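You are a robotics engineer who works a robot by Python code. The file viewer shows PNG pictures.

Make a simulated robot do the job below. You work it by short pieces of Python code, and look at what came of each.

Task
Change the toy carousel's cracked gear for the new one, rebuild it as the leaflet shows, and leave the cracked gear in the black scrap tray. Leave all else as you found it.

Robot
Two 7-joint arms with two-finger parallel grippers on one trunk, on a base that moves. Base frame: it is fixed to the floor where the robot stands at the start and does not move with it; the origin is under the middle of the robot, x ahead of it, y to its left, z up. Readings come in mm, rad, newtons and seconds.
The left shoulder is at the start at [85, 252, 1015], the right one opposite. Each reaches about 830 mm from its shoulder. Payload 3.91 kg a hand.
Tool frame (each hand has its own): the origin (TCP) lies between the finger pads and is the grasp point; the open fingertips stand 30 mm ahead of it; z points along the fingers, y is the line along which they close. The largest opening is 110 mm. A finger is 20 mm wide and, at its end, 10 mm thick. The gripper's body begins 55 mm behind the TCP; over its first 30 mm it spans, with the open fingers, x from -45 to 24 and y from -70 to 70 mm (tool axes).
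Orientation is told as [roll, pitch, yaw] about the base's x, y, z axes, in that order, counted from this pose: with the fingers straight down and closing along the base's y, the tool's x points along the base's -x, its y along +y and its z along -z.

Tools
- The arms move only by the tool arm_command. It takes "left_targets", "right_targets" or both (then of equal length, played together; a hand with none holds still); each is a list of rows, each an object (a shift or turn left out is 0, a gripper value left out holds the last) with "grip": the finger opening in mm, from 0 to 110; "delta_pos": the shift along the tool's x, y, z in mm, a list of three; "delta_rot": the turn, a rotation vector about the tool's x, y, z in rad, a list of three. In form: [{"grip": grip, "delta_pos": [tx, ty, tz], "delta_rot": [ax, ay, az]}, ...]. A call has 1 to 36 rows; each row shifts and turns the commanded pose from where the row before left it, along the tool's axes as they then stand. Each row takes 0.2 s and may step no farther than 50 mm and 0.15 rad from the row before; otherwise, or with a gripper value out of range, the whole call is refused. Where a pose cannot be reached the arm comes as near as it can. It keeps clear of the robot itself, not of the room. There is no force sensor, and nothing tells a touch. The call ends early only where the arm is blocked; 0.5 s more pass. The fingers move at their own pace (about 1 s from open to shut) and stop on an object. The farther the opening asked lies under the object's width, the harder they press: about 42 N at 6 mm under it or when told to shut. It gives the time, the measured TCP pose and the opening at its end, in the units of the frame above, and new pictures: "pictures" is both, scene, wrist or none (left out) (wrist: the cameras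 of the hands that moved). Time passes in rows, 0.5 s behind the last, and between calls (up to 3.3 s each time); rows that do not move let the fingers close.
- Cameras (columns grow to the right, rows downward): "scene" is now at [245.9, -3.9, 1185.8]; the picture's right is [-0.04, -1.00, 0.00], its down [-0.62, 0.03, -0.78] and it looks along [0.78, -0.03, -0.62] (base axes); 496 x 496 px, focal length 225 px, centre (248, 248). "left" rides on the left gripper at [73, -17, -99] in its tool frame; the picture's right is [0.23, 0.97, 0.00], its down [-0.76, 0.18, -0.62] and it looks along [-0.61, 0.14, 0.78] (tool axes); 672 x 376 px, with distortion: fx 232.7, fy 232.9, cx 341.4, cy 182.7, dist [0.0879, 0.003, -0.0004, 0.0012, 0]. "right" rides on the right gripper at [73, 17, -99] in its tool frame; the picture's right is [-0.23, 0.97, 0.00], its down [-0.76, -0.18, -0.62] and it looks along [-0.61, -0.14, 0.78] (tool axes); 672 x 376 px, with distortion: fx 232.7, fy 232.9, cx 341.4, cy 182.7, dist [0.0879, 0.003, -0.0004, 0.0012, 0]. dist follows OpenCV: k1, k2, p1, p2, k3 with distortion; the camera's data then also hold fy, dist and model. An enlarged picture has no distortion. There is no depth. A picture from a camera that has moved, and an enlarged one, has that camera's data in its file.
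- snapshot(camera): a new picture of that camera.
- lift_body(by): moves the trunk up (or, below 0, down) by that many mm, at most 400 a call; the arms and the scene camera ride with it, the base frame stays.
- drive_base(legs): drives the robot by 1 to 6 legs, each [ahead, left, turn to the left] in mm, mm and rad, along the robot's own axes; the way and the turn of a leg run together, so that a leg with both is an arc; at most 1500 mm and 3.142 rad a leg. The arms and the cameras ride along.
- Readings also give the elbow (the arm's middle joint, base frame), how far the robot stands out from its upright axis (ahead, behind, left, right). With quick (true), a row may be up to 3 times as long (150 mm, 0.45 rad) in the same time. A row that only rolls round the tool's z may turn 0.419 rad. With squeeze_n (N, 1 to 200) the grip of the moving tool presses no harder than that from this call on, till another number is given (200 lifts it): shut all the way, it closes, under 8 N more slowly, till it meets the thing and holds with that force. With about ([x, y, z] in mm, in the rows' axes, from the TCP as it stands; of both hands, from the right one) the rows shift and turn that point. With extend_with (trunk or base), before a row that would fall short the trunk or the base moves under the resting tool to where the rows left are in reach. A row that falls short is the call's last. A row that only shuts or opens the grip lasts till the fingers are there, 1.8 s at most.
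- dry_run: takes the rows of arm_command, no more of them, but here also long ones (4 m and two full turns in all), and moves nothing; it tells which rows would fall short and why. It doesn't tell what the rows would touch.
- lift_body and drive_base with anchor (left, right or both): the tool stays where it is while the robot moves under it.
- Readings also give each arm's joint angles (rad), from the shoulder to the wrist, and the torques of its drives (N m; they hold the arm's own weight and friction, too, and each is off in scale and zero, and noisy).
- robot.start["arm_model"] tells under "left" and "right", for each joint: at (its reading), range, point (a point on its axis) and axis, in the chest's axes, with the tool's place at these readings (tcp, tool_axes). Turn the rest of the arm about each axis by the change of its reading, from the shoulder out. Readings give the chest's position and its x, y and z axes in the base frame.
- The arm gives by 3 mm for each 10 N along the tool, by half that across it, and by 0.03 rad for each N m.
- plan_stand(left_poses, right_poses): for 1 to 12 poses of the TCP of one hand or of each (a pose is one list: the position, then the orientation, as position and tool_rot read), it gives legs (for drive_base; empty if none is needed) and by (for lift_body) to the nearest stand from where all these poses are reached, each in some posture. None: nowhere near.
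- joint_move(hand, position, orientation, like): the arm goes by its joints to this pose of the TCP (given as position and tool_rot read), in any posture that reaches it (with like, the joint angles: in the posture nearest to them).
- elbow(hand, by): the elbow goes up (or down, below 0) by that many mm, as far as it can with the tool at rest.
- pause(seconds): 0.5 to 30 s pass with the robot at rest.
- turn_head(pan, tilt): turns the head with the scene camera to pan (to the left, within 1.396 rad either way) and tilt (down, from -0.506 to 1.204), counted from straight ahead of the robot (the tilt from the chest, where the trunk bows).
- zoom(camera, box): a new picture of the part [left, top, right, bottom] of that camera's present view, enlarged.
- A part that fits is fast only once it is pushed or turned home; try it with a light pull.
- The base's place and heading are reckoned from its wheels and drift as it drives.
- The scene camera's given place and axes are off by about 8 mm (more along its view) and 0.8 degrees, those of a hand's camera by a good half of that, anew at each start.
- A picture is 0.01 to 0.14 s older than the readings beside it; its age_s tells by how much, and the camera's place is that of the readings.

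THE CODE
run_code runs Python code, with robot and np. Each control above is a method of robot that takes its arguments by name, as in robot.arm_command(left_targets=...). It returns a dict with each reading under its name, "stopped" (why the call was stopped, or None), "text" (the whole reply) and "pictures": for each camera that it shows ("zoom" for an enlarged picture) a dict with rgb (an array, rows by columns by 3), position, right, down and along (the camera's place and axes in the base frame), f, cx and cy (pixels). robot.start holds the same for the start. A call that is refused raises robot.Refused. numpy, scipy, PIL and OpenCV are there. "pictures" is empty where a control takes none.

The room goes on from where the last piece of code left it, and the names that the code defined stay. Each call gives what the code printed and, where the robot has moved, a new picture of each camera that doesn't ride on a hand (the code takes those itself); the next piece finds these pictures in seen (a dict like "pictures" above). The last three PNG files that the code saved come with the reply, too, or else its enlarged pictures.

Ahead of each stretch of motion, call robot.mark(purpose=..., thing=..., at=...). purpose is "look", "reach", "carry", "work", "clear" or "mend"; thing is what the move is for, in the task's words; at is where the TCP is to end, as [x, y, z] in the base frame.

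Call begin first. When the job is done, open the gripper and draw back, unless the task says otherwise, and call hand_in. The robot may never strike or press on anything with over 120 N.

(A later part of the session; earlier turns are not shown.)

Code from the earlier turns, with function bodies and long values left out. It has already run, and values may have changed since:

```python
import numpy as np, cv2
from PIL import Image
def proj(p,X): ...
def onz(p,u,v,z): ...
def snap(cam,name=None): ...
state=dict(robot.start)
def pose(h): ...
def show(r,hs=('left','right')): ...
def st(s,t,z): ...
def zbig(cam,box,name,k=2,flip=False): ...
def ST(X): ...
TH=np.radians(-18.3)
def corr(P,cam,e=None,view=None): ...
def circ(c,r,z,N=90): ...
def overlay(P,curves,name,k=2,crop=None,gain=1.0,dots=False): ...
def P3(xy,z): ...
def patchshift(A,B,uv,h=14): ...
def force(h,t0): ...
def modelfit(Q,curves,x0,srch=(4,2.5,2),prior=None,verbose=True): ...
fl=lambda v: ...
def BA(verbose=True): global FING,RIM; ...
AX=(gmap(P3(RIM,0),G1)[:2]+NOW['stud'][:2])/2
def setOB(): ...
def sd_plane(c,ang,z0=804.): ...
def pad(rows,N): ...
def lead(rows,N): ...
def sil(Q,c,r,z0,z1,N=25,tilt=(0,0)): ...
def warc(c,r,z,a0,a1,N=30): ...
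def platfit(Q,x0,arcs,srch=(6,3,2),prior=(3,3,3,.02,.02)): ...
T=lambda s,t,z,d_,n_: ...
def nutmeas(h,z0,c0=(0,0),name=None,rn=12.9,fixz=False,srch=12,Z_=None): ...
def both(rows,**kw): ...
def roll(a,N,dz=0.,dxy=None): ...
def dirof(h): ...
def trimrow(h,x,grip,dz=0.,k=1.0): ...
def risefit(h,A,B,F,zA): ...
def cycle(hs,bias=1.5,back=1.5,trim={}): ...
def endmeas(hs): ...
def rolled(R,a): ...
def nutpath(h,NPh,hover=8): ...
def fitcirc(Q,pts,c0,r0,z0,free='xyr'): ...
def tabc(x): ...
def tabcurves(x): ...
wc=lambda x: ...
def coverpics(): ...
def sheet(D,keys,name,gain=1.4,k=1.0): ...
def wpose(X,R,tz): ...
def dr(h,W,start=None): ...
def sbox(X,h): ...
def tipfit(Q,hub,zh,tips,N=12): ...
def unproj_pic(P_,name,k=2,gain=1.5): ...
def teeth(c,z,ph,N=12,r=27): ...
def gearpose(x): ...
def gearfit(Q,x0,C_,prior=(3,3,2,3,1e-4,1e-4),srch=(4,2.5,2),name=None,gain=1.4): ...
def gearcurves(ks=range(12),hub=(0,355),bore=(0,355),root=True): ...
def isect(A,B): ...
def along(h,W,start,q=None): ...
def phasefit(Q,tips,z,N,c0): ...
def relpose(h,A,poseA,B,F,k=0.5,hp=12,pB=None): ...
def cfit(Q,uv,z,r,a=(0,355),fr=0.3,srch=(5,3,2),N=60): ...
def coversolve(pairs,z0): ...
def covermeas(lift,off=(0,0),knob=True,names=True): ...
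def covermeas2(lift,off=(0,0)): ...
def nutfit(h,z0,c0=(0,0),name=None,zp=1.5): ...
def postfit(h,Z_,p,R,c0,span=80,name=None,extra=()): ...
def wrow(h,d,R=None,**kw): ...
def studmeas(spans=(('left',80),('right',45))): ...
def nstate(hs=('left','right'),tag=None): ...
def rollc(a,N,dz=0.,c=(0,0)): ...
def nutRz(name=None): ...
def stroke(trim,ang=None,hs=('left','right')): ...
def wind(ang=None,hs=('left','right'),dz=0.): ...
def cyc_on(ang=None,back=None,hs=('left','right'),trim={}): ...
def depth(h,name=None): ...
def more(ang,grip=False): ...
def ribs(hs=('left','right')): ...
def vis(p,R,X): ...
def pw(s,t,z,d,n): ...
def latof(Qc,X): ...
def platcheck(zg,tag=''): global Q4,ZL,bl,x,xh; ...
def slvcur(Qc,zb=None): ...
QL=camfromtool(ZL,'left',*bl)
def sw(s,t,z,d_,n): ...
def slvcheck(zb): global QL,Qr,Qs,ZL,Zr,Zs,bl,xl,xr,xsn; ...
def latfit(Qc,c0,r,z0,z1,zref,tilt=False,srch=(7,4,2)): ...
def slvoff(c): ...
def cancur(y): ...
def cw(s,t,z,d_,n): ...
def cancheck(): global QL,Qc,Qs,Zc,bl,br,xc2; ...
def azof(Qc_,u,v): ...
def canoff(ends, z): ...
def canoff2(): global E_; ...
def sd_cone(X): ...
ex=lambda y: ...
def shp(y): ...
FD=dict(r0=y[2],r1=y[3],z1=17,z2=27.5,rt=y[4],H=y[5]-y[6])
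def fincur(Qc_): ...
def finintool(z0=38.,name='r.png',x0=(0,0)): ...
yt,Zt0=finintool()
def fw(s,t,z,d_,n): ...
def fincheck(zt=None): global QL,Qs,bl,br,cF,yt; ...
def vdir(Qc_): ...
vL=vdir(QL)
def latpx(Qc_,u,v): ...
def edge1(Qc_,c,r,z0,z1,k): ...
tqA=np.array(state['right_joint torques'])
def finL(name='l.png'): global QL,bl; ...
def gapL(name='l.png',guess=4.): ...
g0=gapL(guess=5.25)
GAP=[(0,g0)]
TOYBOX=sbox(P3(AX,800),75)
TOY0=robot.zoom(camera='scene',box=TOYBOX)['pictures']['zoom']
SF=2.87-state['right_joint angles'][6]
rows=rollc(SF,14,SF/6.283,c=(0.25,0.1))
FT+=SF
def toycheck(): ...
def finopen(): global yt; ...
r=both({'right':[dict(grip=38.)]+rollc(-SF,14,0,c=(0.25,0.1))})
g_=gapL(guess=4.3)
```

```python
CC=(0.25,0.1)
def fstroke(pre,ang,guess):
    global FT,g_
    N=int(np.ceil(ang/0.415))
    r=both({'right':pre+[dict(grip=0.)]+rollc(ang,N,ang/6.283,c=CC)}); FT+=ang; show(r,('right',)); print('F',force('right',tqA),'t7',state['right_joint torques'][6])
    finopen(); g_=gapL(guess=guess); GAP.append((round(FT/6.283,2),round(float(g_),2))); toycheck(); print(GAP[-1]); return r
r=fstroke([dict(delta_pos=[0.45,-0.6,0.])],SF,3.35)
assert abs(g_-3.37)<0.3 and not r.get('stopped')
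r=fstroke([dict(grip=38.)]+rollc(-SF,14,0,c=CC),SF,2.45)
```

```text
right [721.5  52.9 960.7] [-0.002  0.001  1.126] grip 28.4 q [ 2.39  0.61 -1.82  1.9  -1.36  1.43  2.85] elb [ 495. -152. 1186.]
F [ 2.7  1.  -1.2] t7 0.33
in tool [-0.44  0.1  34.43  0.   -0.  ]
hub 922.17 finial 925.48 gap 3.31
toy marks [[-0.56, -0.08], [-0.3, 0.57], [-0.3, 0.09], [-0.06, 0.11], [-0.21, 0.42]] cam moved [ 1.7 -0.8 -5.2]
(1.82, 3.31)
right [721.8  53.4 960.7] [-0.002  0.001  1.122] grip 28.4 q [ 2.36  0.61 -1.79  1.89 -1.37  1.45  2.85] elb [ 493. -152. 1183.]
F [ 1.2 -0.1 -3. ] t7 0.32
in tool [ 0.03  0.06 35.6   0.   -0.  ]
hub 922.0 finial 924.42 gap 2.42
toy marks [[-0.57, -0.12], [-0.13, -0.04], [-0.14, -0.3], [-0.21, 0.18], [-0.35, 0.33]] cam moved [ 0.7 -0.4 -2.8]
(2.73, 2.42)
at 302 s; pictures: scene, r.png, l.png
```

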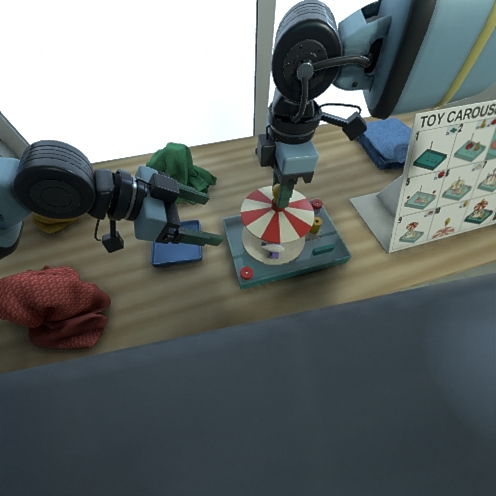

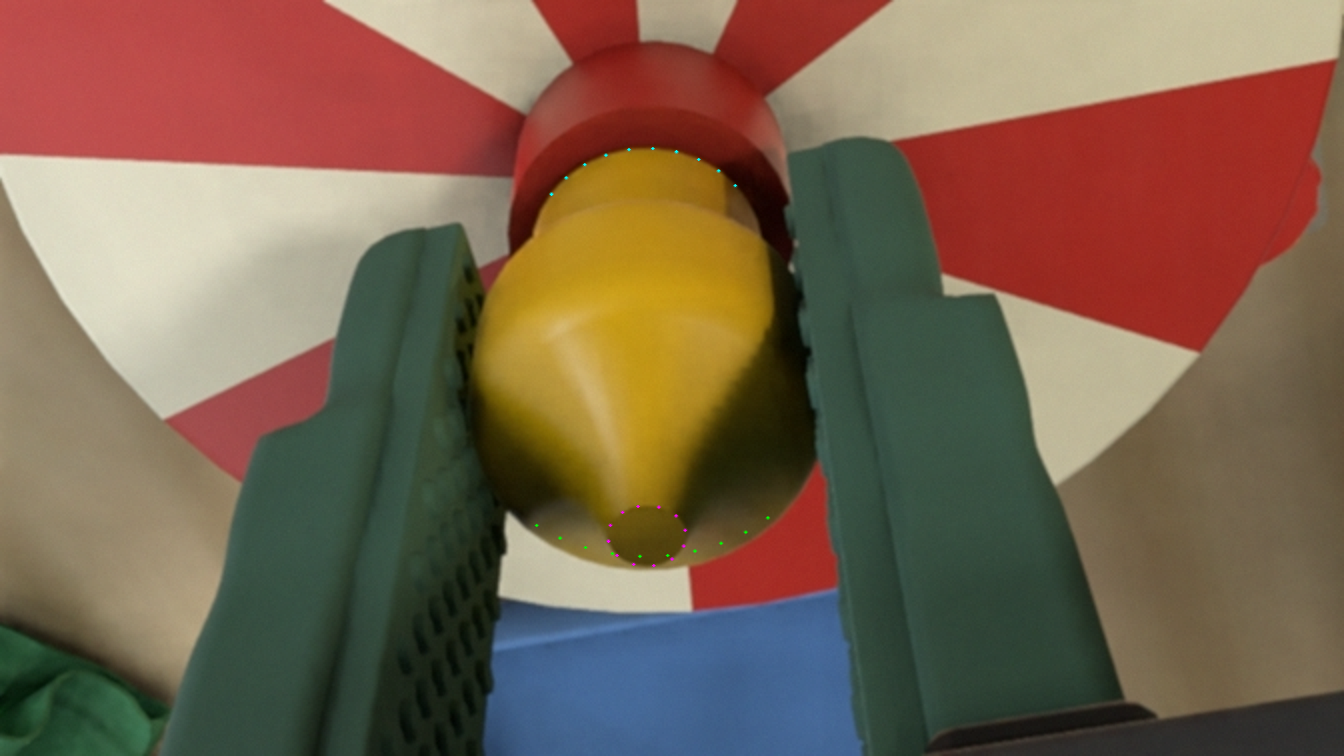

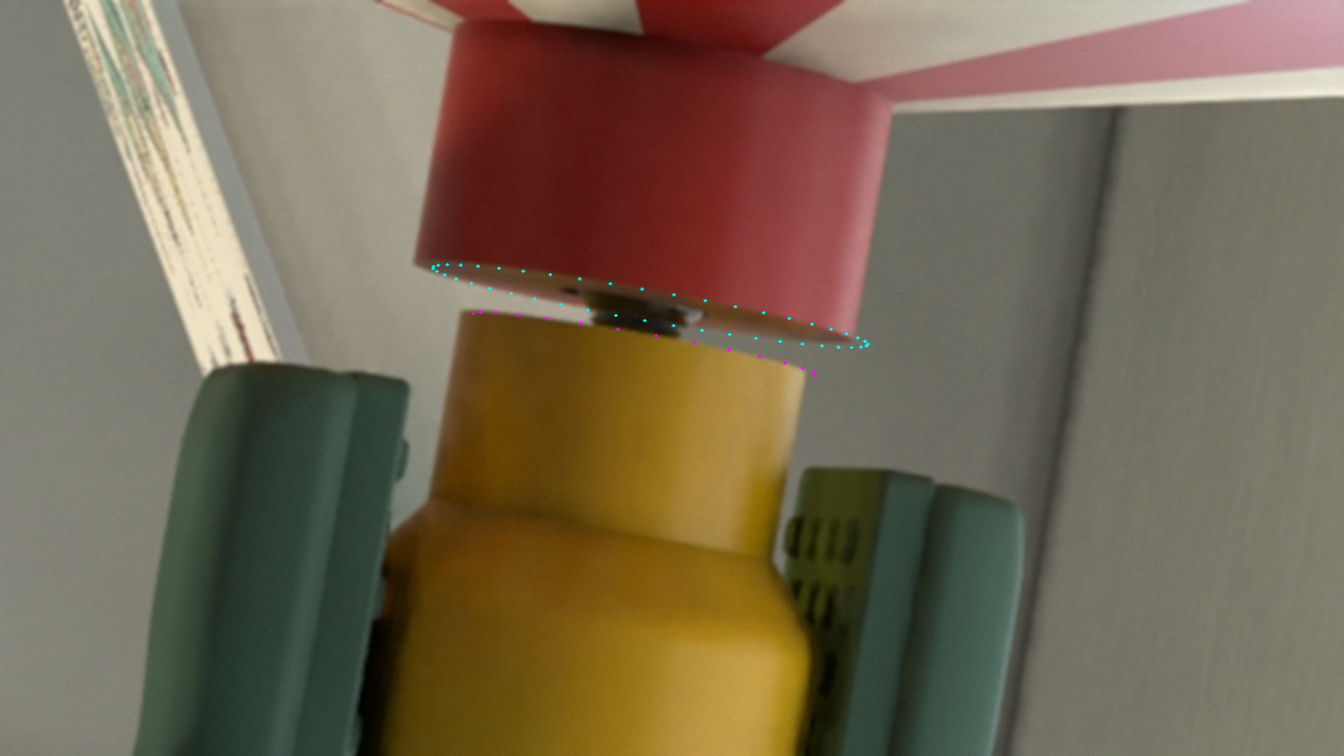

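```python
r=fstroke([dict(grip=38.)]+rollc(-SF,14,0,c=CC),SF,1.5)
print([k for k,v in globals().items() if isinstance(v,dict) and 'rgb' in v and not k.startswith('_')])
```

```text
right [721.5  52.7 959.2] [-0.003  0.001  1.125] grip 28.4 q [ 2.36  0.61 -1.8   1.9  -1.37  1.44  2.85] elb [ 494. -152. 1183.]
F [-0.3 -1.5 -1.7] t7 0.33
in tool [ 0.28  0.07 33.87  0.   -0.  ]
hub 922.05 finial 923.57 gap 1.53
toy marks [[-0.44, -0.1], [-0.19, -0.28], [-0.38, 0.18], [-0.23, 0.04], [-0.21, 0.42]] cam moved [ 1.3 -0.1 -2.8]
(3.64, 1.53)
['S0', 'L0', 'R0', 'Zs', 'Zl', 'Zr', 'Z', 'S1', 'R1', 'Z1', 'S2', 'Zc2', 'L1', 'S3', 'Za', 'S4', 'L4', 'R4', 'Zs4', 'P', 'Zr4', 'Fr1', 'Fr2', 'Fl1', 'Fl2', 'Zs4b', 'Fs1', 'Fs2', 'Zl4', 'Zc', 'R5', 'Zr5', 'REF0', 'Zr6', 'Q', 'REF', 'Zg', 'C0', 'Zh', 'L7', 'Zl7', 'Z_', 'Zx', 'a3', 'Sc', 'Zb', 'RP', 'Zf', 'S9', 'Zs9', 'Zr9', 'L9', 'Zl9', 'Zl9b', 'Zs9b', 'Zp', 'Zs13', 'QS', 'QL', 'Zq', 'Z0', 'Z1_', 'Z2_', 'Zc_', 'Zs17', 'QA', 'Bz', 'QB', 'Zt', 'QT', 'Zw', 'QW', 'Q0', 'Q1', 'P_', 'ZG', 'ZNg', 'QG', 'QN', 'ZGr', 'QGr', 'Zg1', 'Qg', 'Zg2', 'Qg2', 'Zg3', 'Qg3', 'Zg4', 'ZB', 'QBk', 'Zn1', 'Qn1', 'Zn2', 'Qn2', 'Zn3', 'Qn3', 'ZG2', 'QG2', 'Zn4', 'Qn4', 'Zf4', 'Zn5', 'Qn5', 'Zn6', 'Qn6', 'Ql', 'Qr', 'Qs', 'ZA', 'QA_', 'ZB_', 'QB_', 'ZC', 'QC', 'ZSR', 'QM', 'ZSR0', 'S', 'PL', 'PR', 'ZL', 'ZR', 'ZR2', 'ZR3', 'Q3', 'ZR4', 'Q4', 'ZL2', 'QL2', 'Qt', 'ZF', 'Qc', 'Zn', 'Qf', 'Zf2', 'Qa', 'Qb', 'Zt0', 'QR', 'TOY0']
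at 310 s; pictures: scene, r.png, l.png
```

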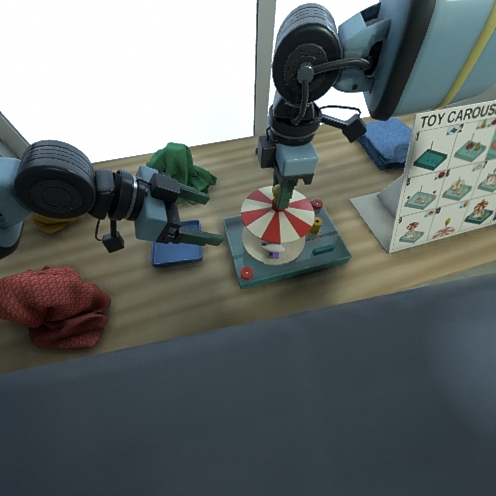

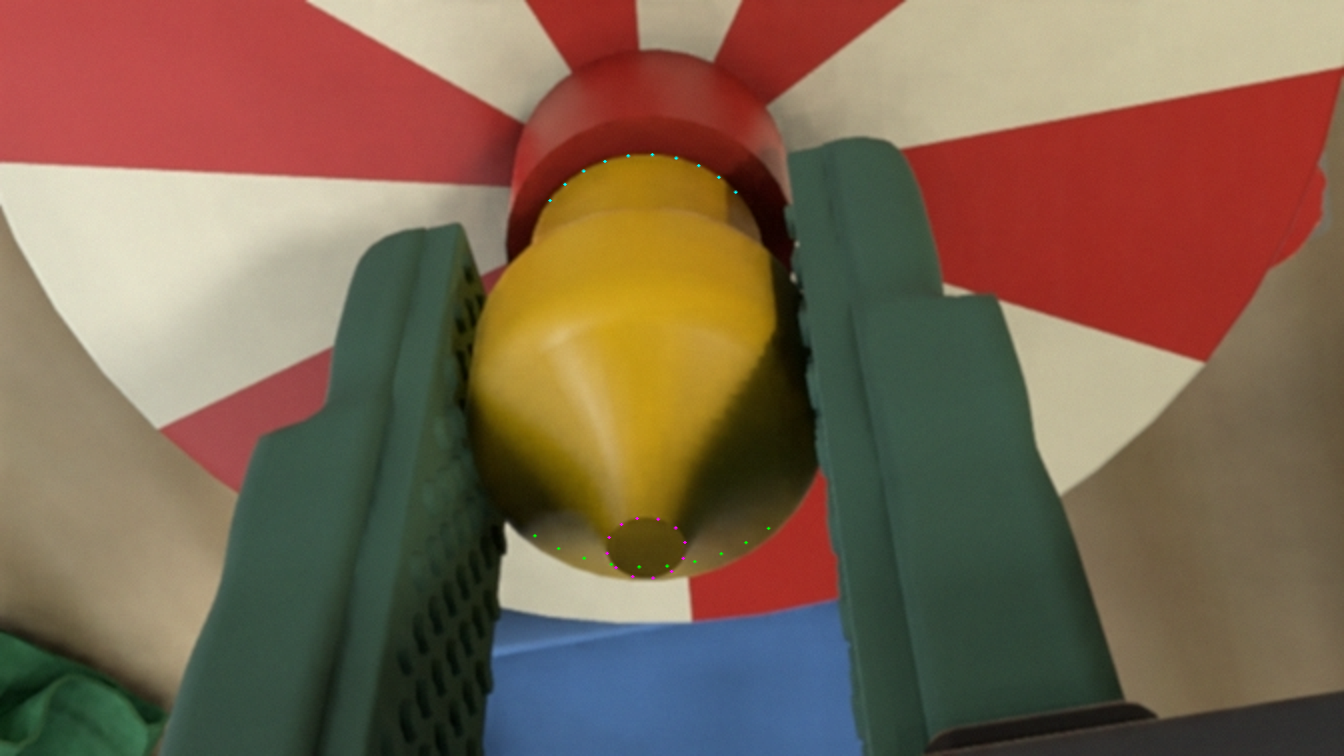

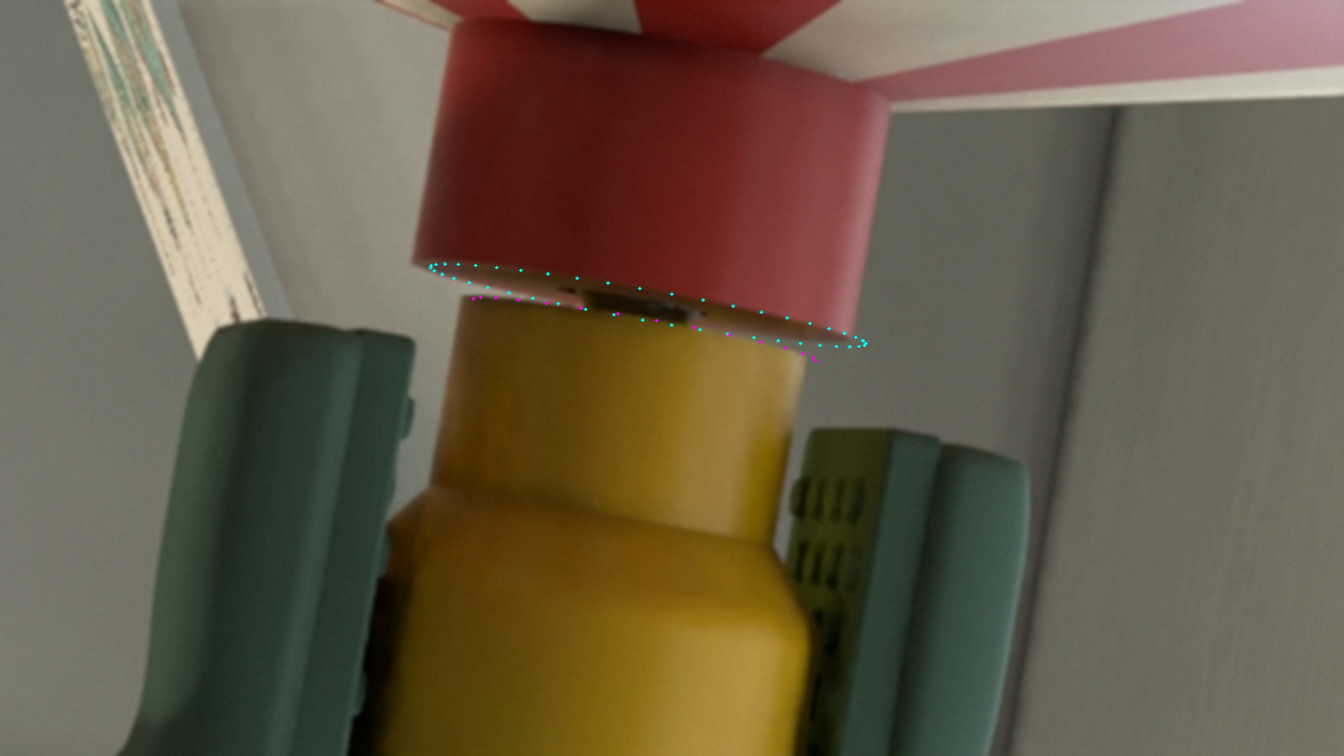

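```python
def gapL(name='l.png',guess=4.):
    finL(name)
    az=np.degrees(np.arctan2(*(np.array(QL['position'])[:2]-AX[:2])[::-1])-TH)
    # sideways place and height of the hub (its sides and its foot on the cone) and of the finial (its sides and its bottom edge)
    yh=modelfit(QL,lambda y:[*sil(QL,AX[:2]+vL*y[1],13.85,y[0]-12,y[0]-1.5,14),warc(AX[:2]+vL*y[1],13.85,y[0],az+25,az+75,14),warc(AX[:2]+vL*y[1],13.85,y[0],az-75,az-25,14)],[922.0,-0.2],srch=(9,5,3),prior=[2,2],verbose=False)
    yf=modelfit(QL,lambda y:[*sil(QL,AX[:2]+vL*y[1],FD['r0'],y[0]+1,y[0]+3.5,6),warc(AX[:2]+vL*y[1],FD['r0'],y[0],az+25,az+75,15),warc(AX[:2]+vL*y[1],FD['r0'],y[0],az-75,az-25,15)],[yh[0]+guess,yh[1]+0.5],srch=(5,3,2),prior=[2,2],verbose=False)
    overlay(QL,[circ(AX[:2]+vL*yh[1],13.85,yh[0],90),warc(AX[:2]+vL*yf[1],FD['r0'],yf[0],az-90,az+90,30)],name,k=2,gain=1.3,dots=True)
    print('hub',yh.round(2),'finial',yf.round(2),'gap',round(yf[0]-yh[0],2)); return yf[0]-yh[0]
g4=gapL(guess=1.55); LP4=QL
ang=4*6.283-FT+0.28; print(ang)
N=int(np.ceil(ang/0.415))
rows=[dict(grip=38.)]+rollc(-SF,14,-2.0,c=CC)+[dict(grip=0.)]+rollc(ang,N,ang/6.283*0.8,c=CC)
r=both({'right':rows},squeeze_n=16); FT+=ang; show(r,('right',)); print('F',force('right',tqA),'t7',state['right_joint torques'][6],dirof('right'))
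finopen(); g_=gapL(guess=1.15); GAP.append((round(FT/6.283,2),round(float(g_),2))); toycheck(); print(GAP[-1])
```

```text
hub [921.98  -0.72] finial [923.55  -0.38] gap 1.58
2.516000000000001
right [721.6  52.5 959.3] [-0.002  0.001 -1.943] grip 28.4 q [ 2.25  0.63 -1.64  1.89 -1.43  1.55 -0.35] elb [ 496. -156. 1151.]
F [ 1.8  0.6 -1.7] t7 0.55 87.0
in tool [ 1.56  0.1  36.48 -0.   -0.  ]
hub [922.86  -0.63] finial [924.06  -0.14] gap 1.2
toy marks [[-0.48, -0.17], [-0.32, 0.03], [-0.26, -0.3], [-0.15, -0.21], [-0.04, 0.37]] cam moved [ 1.8 -0.9 -5.9]
(4.04, 1.2)
at 316 s; pictures: scene, r.png, l.png
```

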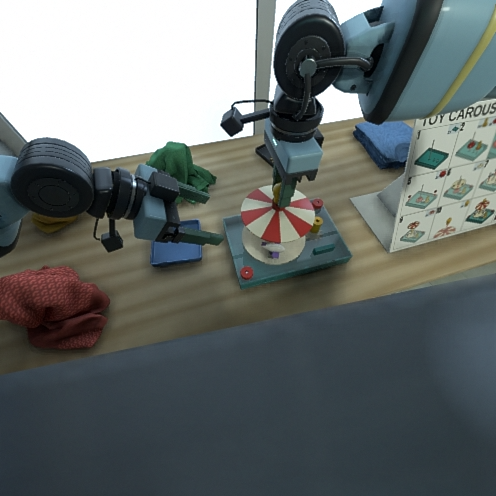

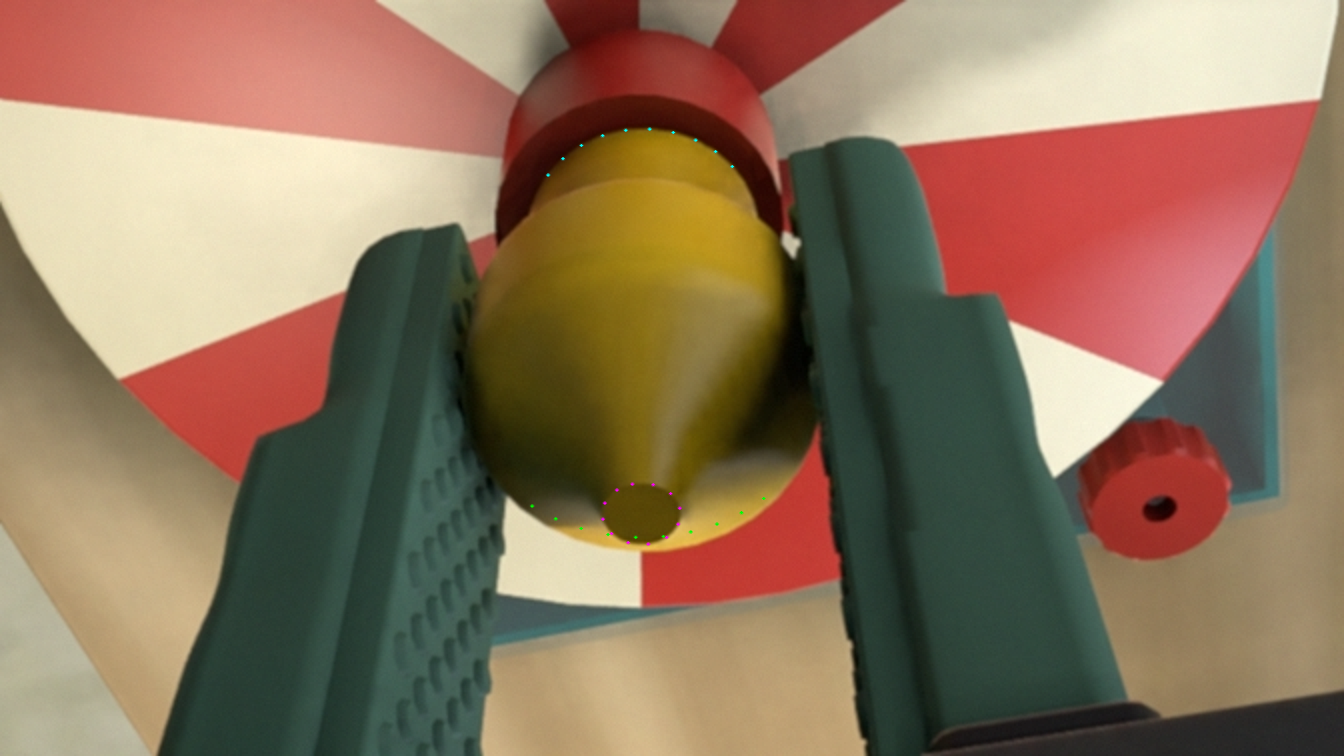

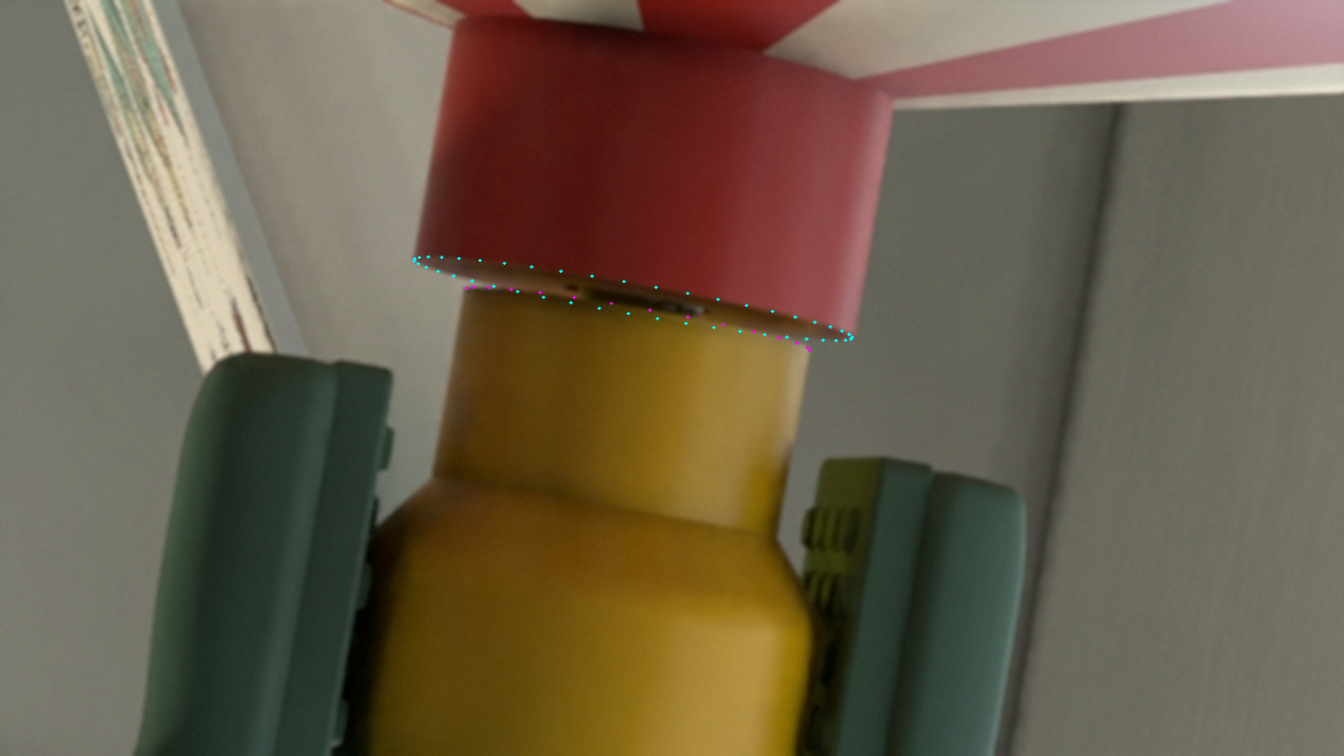

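```python
LP5=QL; g5=g_
cx=(float(yt[0])*0.7,0.1)
r=both({'right':[dict(grip=0.)]+rollc(0.36,2,0,c=cx)},squeeze_n=25); show(r,('right',)); print('F',force('right',tqA),'t7',state['right_joint torques'][6],dirof('right'))
finopen(); g_=gapL(guess=1.18); toycheck()
dA=patchshift(LP5['rgb'],QL['rgb'],(214,130),h=18)[0]; dB=patchshift(LP5['rgb'],QL['rgb'],(222,238),h=14)[0]; dC=patchshift(LP5['rgb'],QL['rgb'],(388,270),h=12)[0]; print(dA,dB,dC)
```

```text
right [721.3  52.8 959.5] [-0.003  0.001 -2.301] grip 28.2 q [ 2.25  0.63 -1.65  1.89 -1.43  1.55  0.01] elb [ 498. -160. 1154.]
F [ 0.3 -1.5 -0.4] t7 0.58 66.5
in tool [ 1.75  0.17 36.15  0.   -0.  ]
hub [922.85  -0.57] finial [924.03  -0.13] gap 1.18
toy marks [[-0.53, -0.09], [-0.24, 0.07], [-0.18, -0.33], [-0.07, -0.2], [-0.13, 0.28]] cam moved [ 1.9 -0.8 -5.9]
[-0.8   2.04] [-11.828  -4.694] [nan nan]
at 317 s; pictures: scene, r.png, l.png
```

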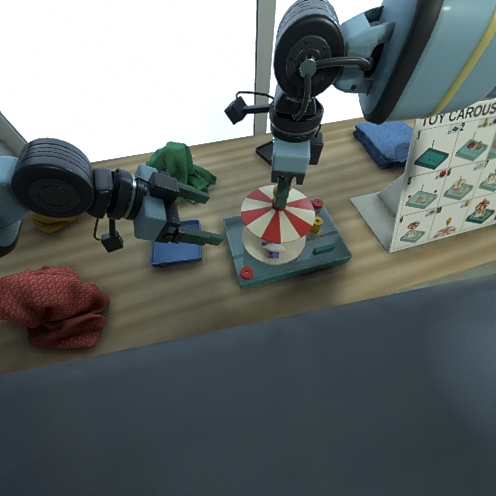

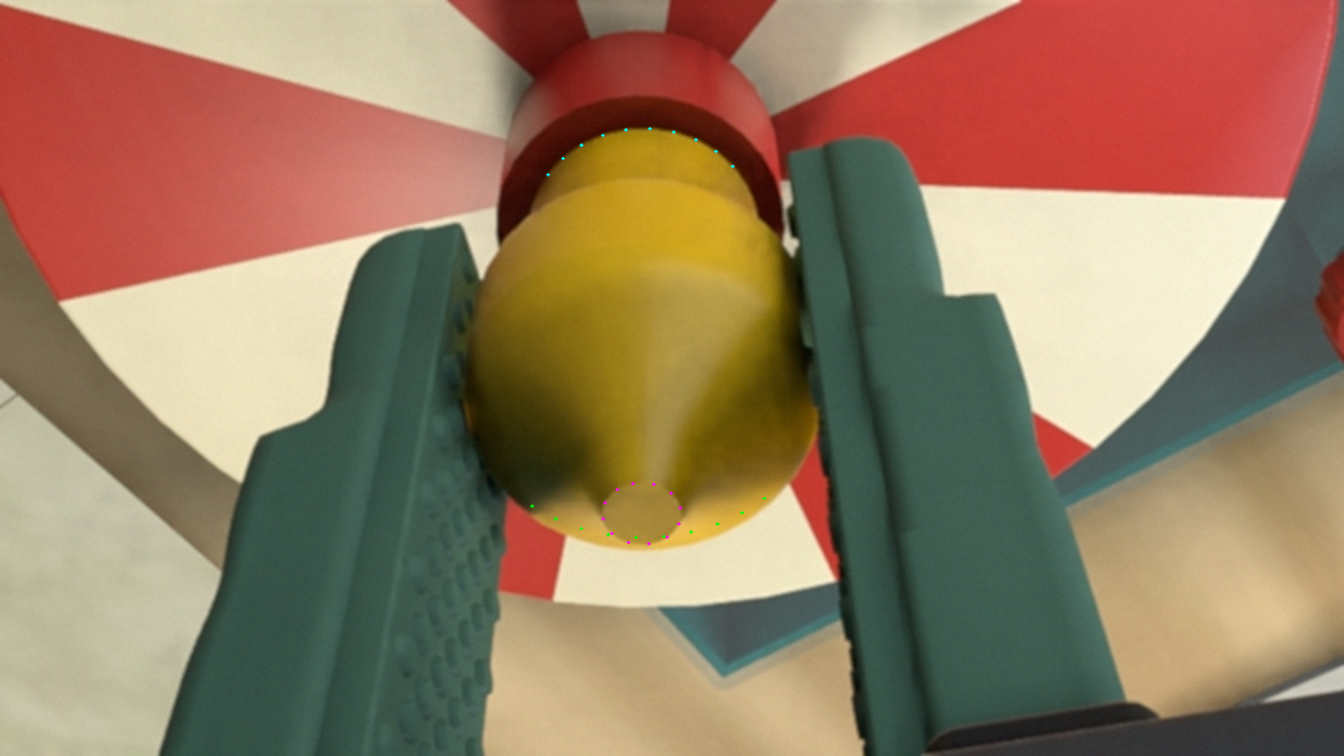

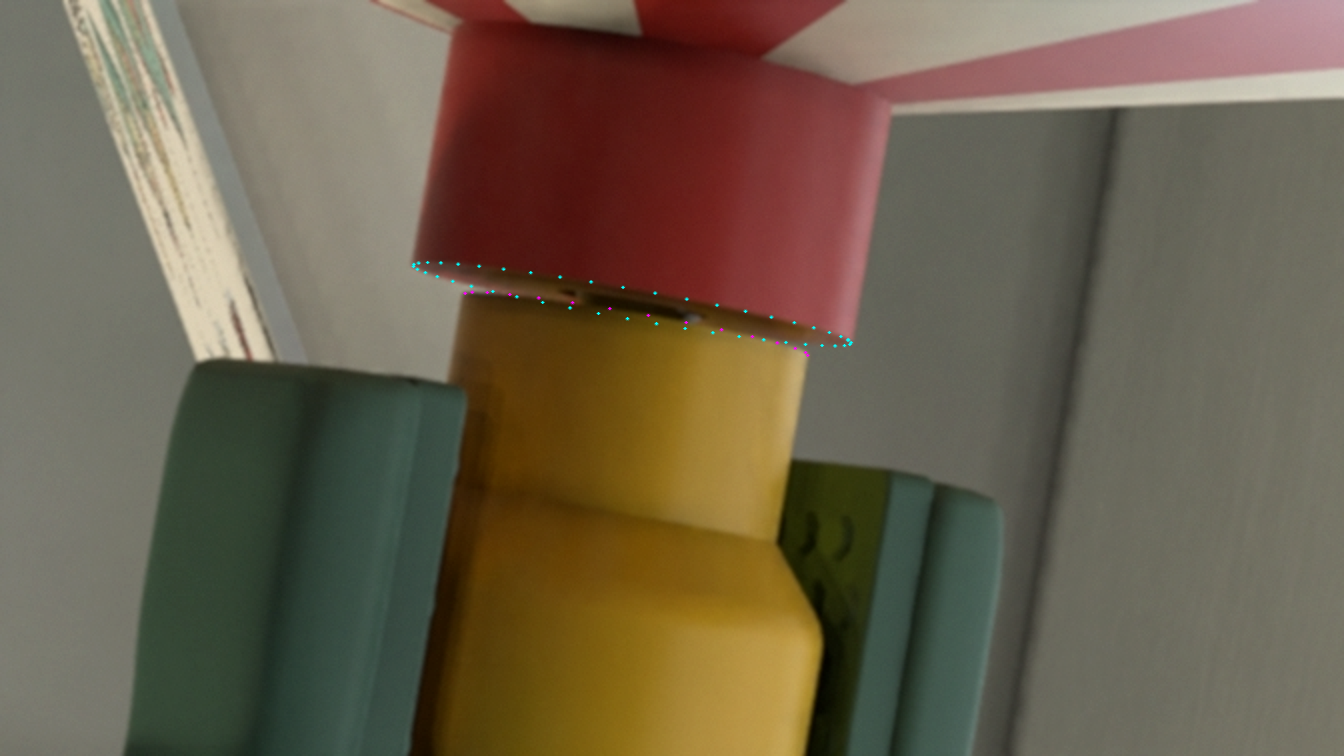

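```python
names=['Fr1','Fr2','Fl1','Fl2','Fs1','Fs2','Zl4','Zr4','Zs4','Zs4b','Zr5','Zr6','Zg','Zh','Zl7','REF0']
tiles=[]
for k in names:
    im=globals()[k]['rgb']; s_=400/im.shape[1]; t_=cv2.resize(im,None,fx=s_,fy=s_,interpolation=cv2.INTER_AREA)[:400]; t_=np.pad(t_,((0,400-t_.shape[0]),(0,400-t_.shape[1]),(0,0))).copy(); cv2.putText(t_,k+' f%d'%globals()[k]['f'],(5,395),0,0.6,(0,255,255),2); tiles.append(t_)
Image.fromarray(np.vstack([np.hstack(tiles[i:i+4]) for i in range(0,16,4)])).save('pp.png')
```

```text
at 317 s; pictures: pp.png
```

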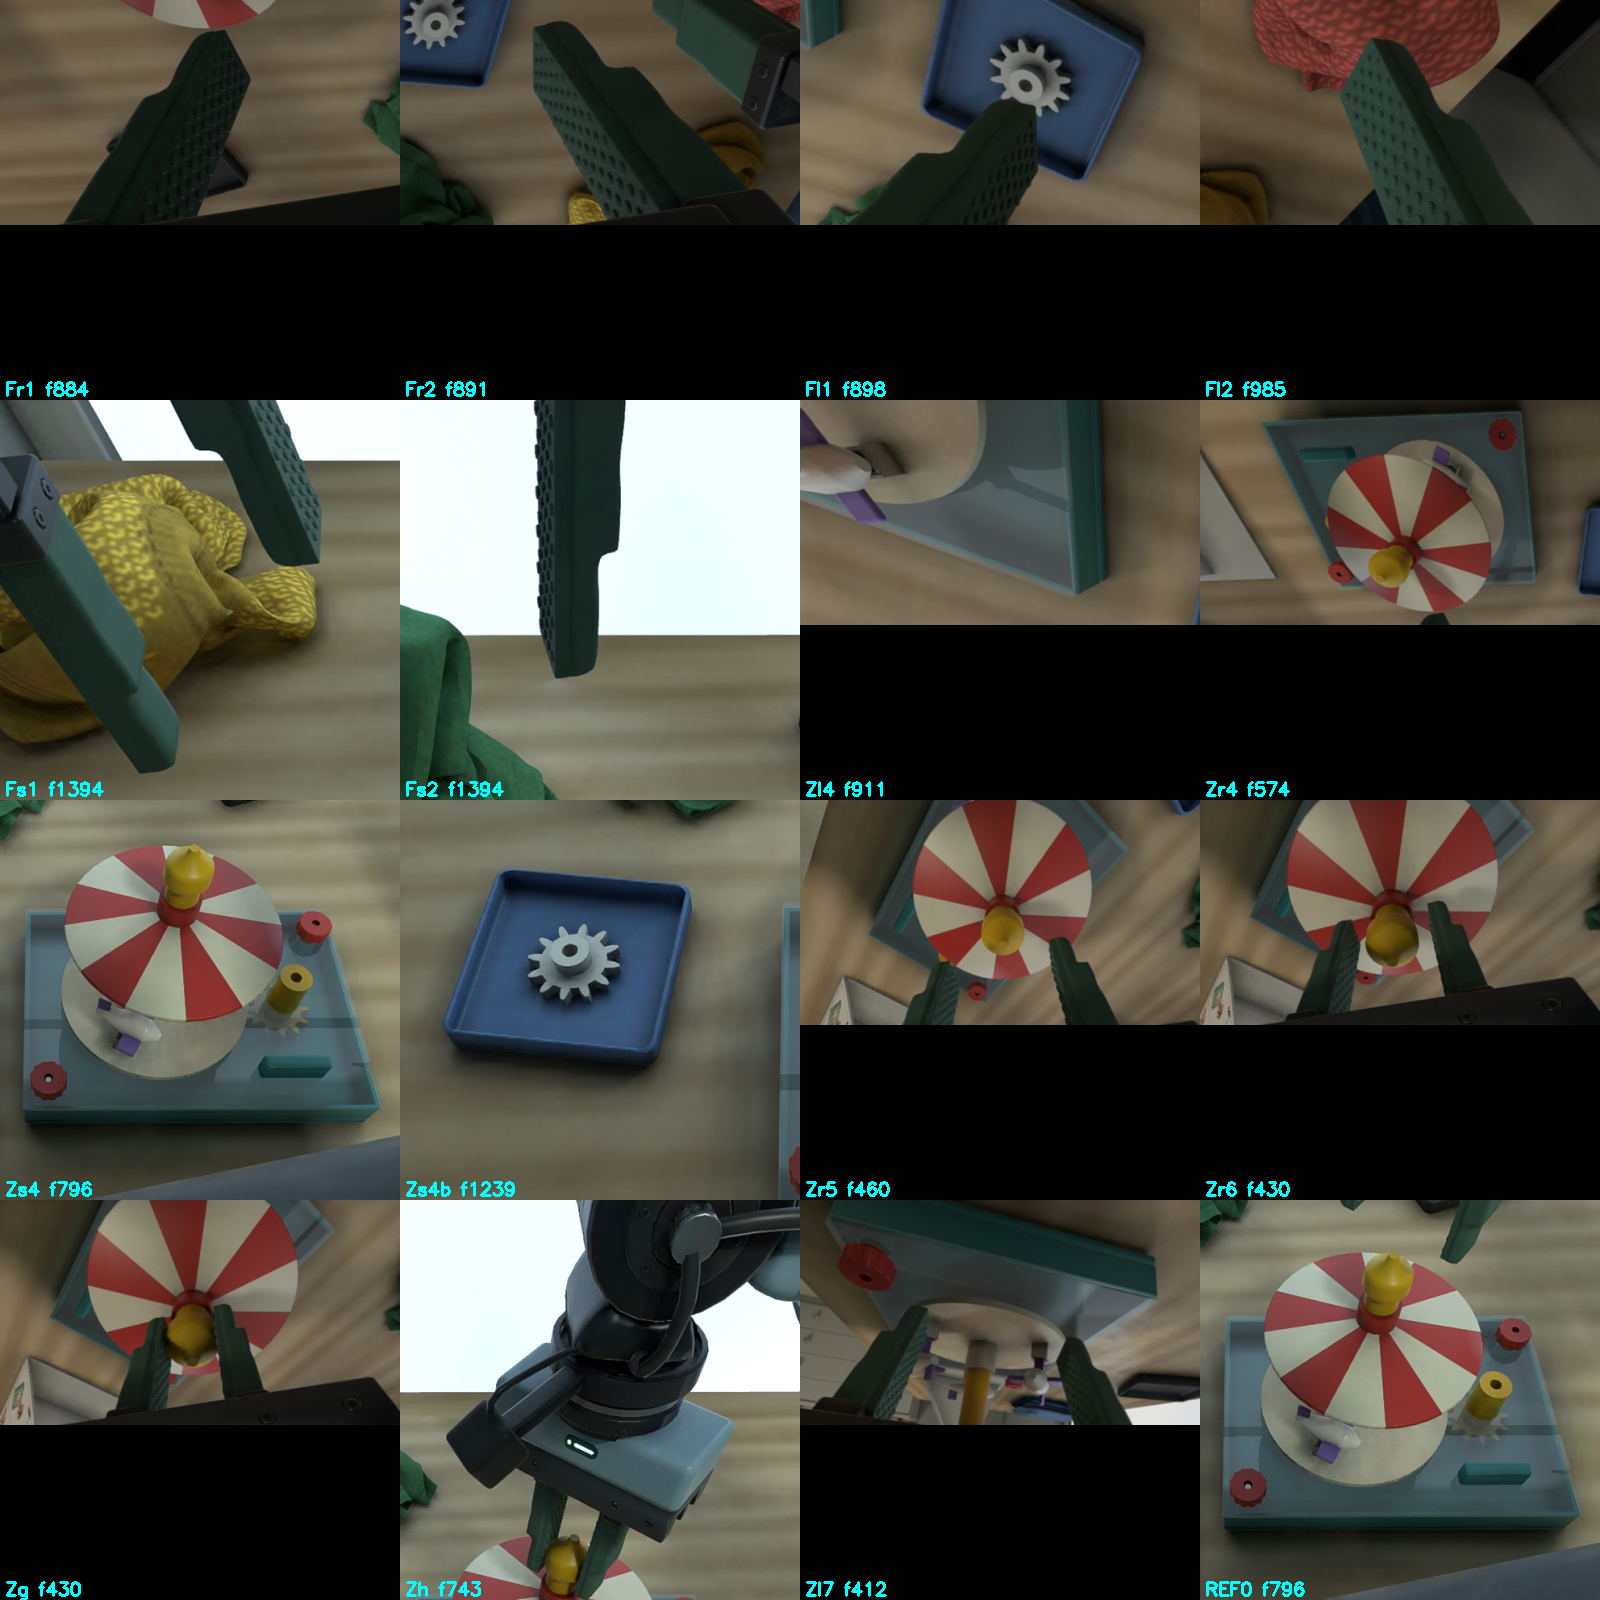

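```python
LP6=QL
r=both({'right':rollc(0.5,2,0,c=cx)}); show(r,('right',)); print('F',force('right',tqA),'t7',state['right_joint torques'][6],dirof('right'))
finopen(); gs=[gapL(guess=1.15) for i in range(3)]; toycheck(); print(np.mean(gs))
tiles=[cv2.resize(P_['rgb'][110:200,190:450],None,fx=5,fy=5,interpolation=cv2.INTER_CUBIC) for P_ in (LP4,LP5,QL)]
Image.fromarray(np.clip(np.vstack(tiles)*1.7,0,255).astype(np.uint8)).save('pp.png')
```

```text
right [720.3  52.7 960.2] [ 0.004 -0.003 -2.798] grip 28.1 q [ 2.28  0.62 -1.68  1.9  -1.42  1.53  0.51] elb [ 496. -157. 1160.]
F [-0.2  1.3 -1.2] t7 0.71 38.0
in tool [ 1.95  0.11 36.1  -0.    0.  ]
hub [922.2   -0.88] finial [923.39  -0.44] gap 1.19
hub [922.19  -0.88] finial [923.39  -0.43] gap 1.19
hub [922.2   -0.88] finial [923.39  -0.43] gap 1.18
toy marks [[-0.59, -0.12], [-0.24, 0.41], [-0.31, -0.14], [-0.4, 0.09], [-0.02, -0.06]] cam moved [ 1.8 -0.9 -4.9]
1.1877591432739791
at 318 s; pictures: scene, r.png, l.png, pp.png
```

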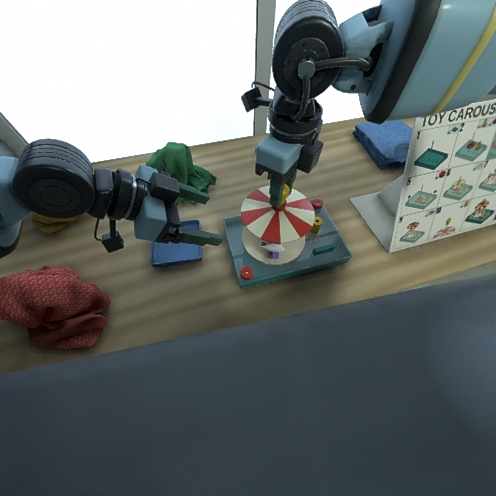

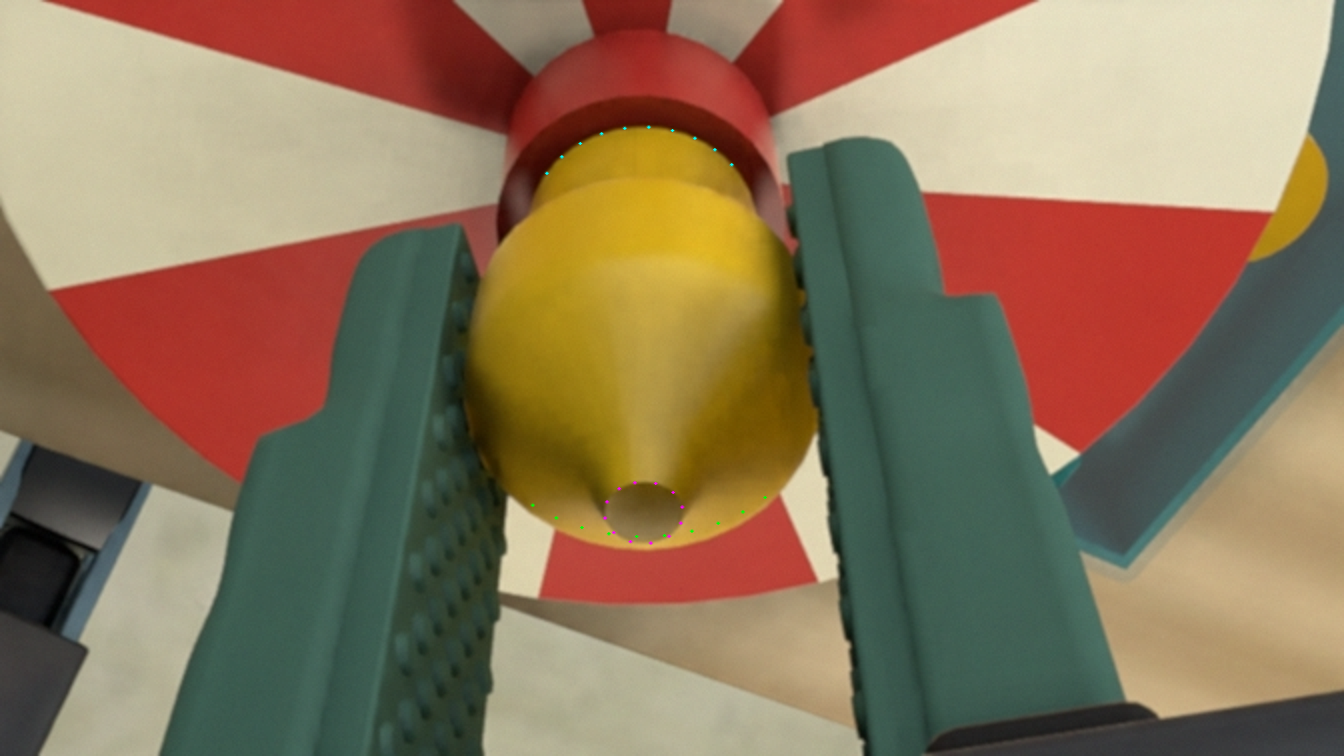

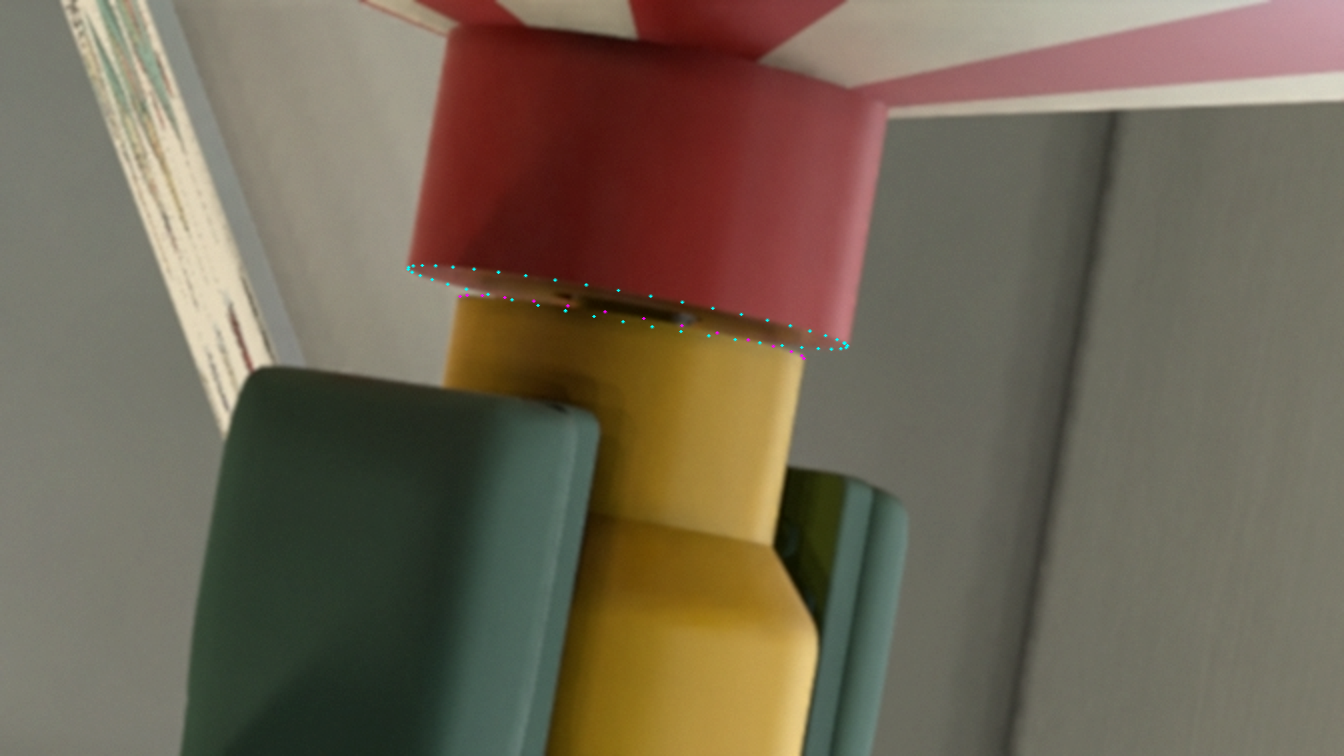

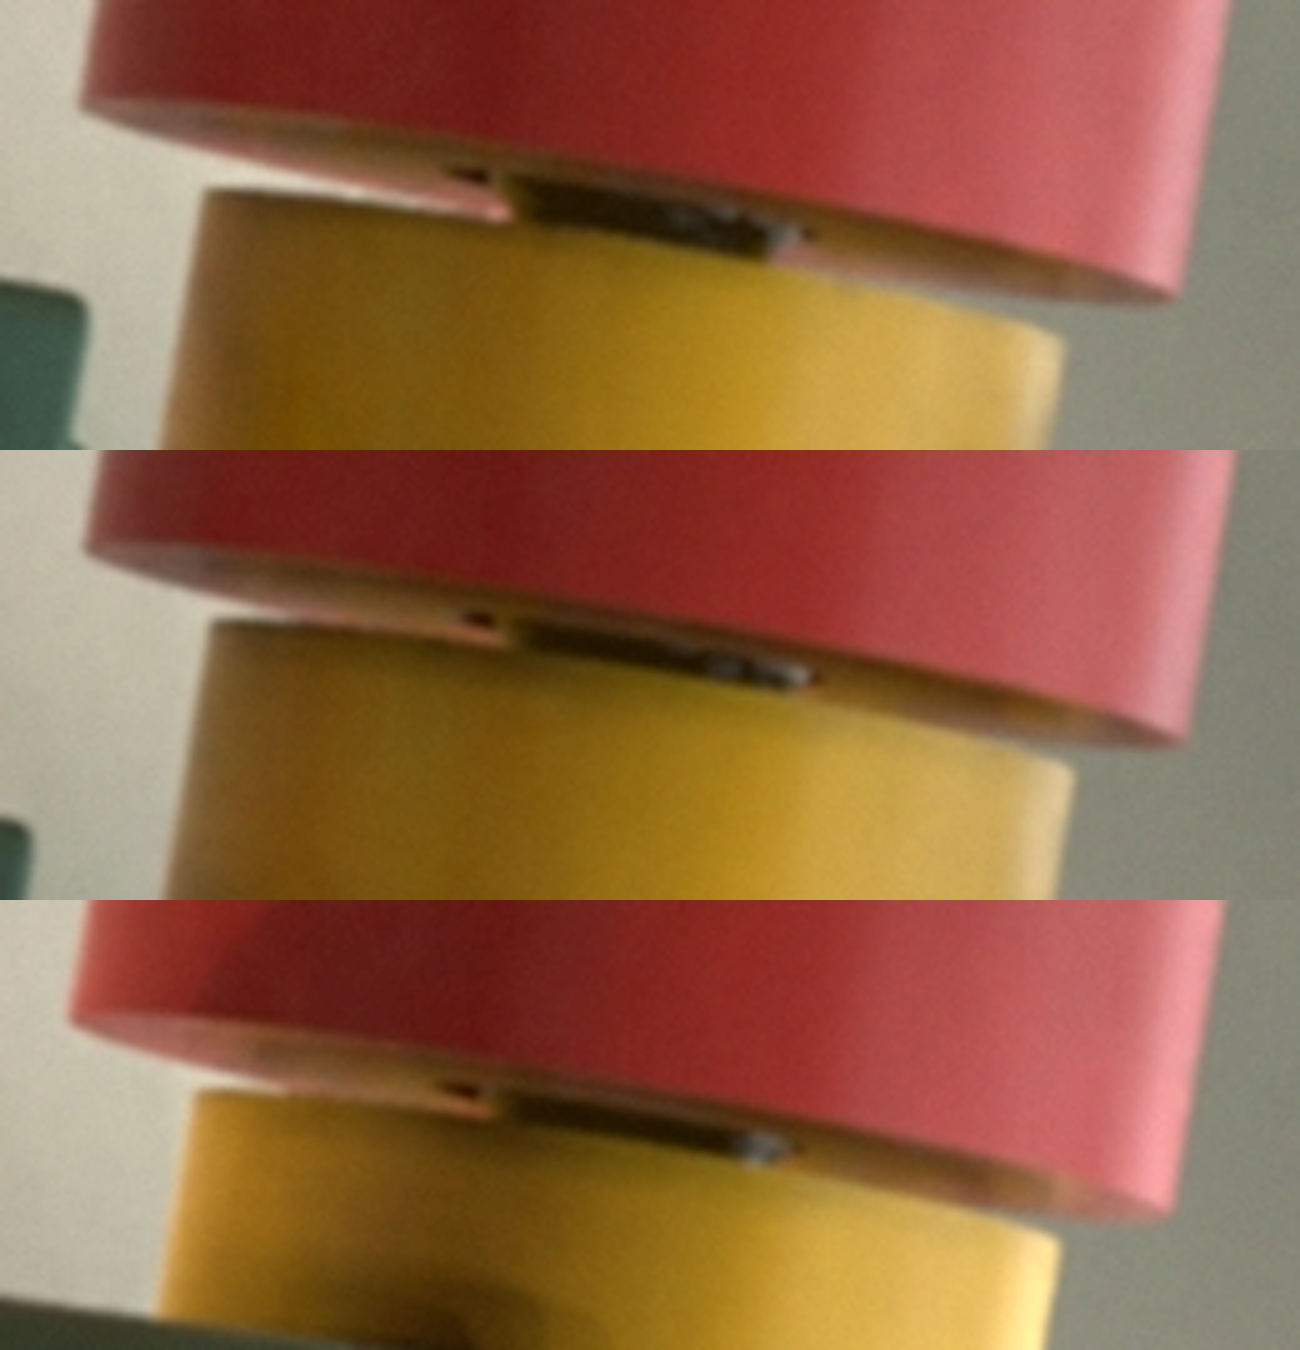

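```python
tqB=np.array(state['right_joint torques'])
r=both({'right':[dict(delta_pos=[0,0,-1.6]),dict(delta_pos=[0,0,0])]}); show(r,('right',)); print('F',force('right',tqB))
g_=gapL(guess=1.19); toycheck()
Z=zbig('scene',[380,90,496,206],'leafA.png',2); Z=zbig('scene',[380,150,496,266],'leafB.png',2)
```

```text
right [720.3  52.7 960.2] [ 0.004 -0.003 -2.798] grip 28.1 q [ 2.28  0.62 -1.68  1.9  -1.42  1.53  0.51] elb [ 496. -157. 1160.]
F [-1.8 -0.6  2.6]
hub [922.22  -0.98] finial [923.42  -0.54] gap 1.2
toy marks [[-0.54, -0.16], [-0.44, 0.25], [-0.34, -0.0], [-0.38, 0.06], [-0.27, 0.19]] cam moved [ 2. -1. -5.]
at 318 s; pictures: scene, l.png, leafA.png, leafB.png
```

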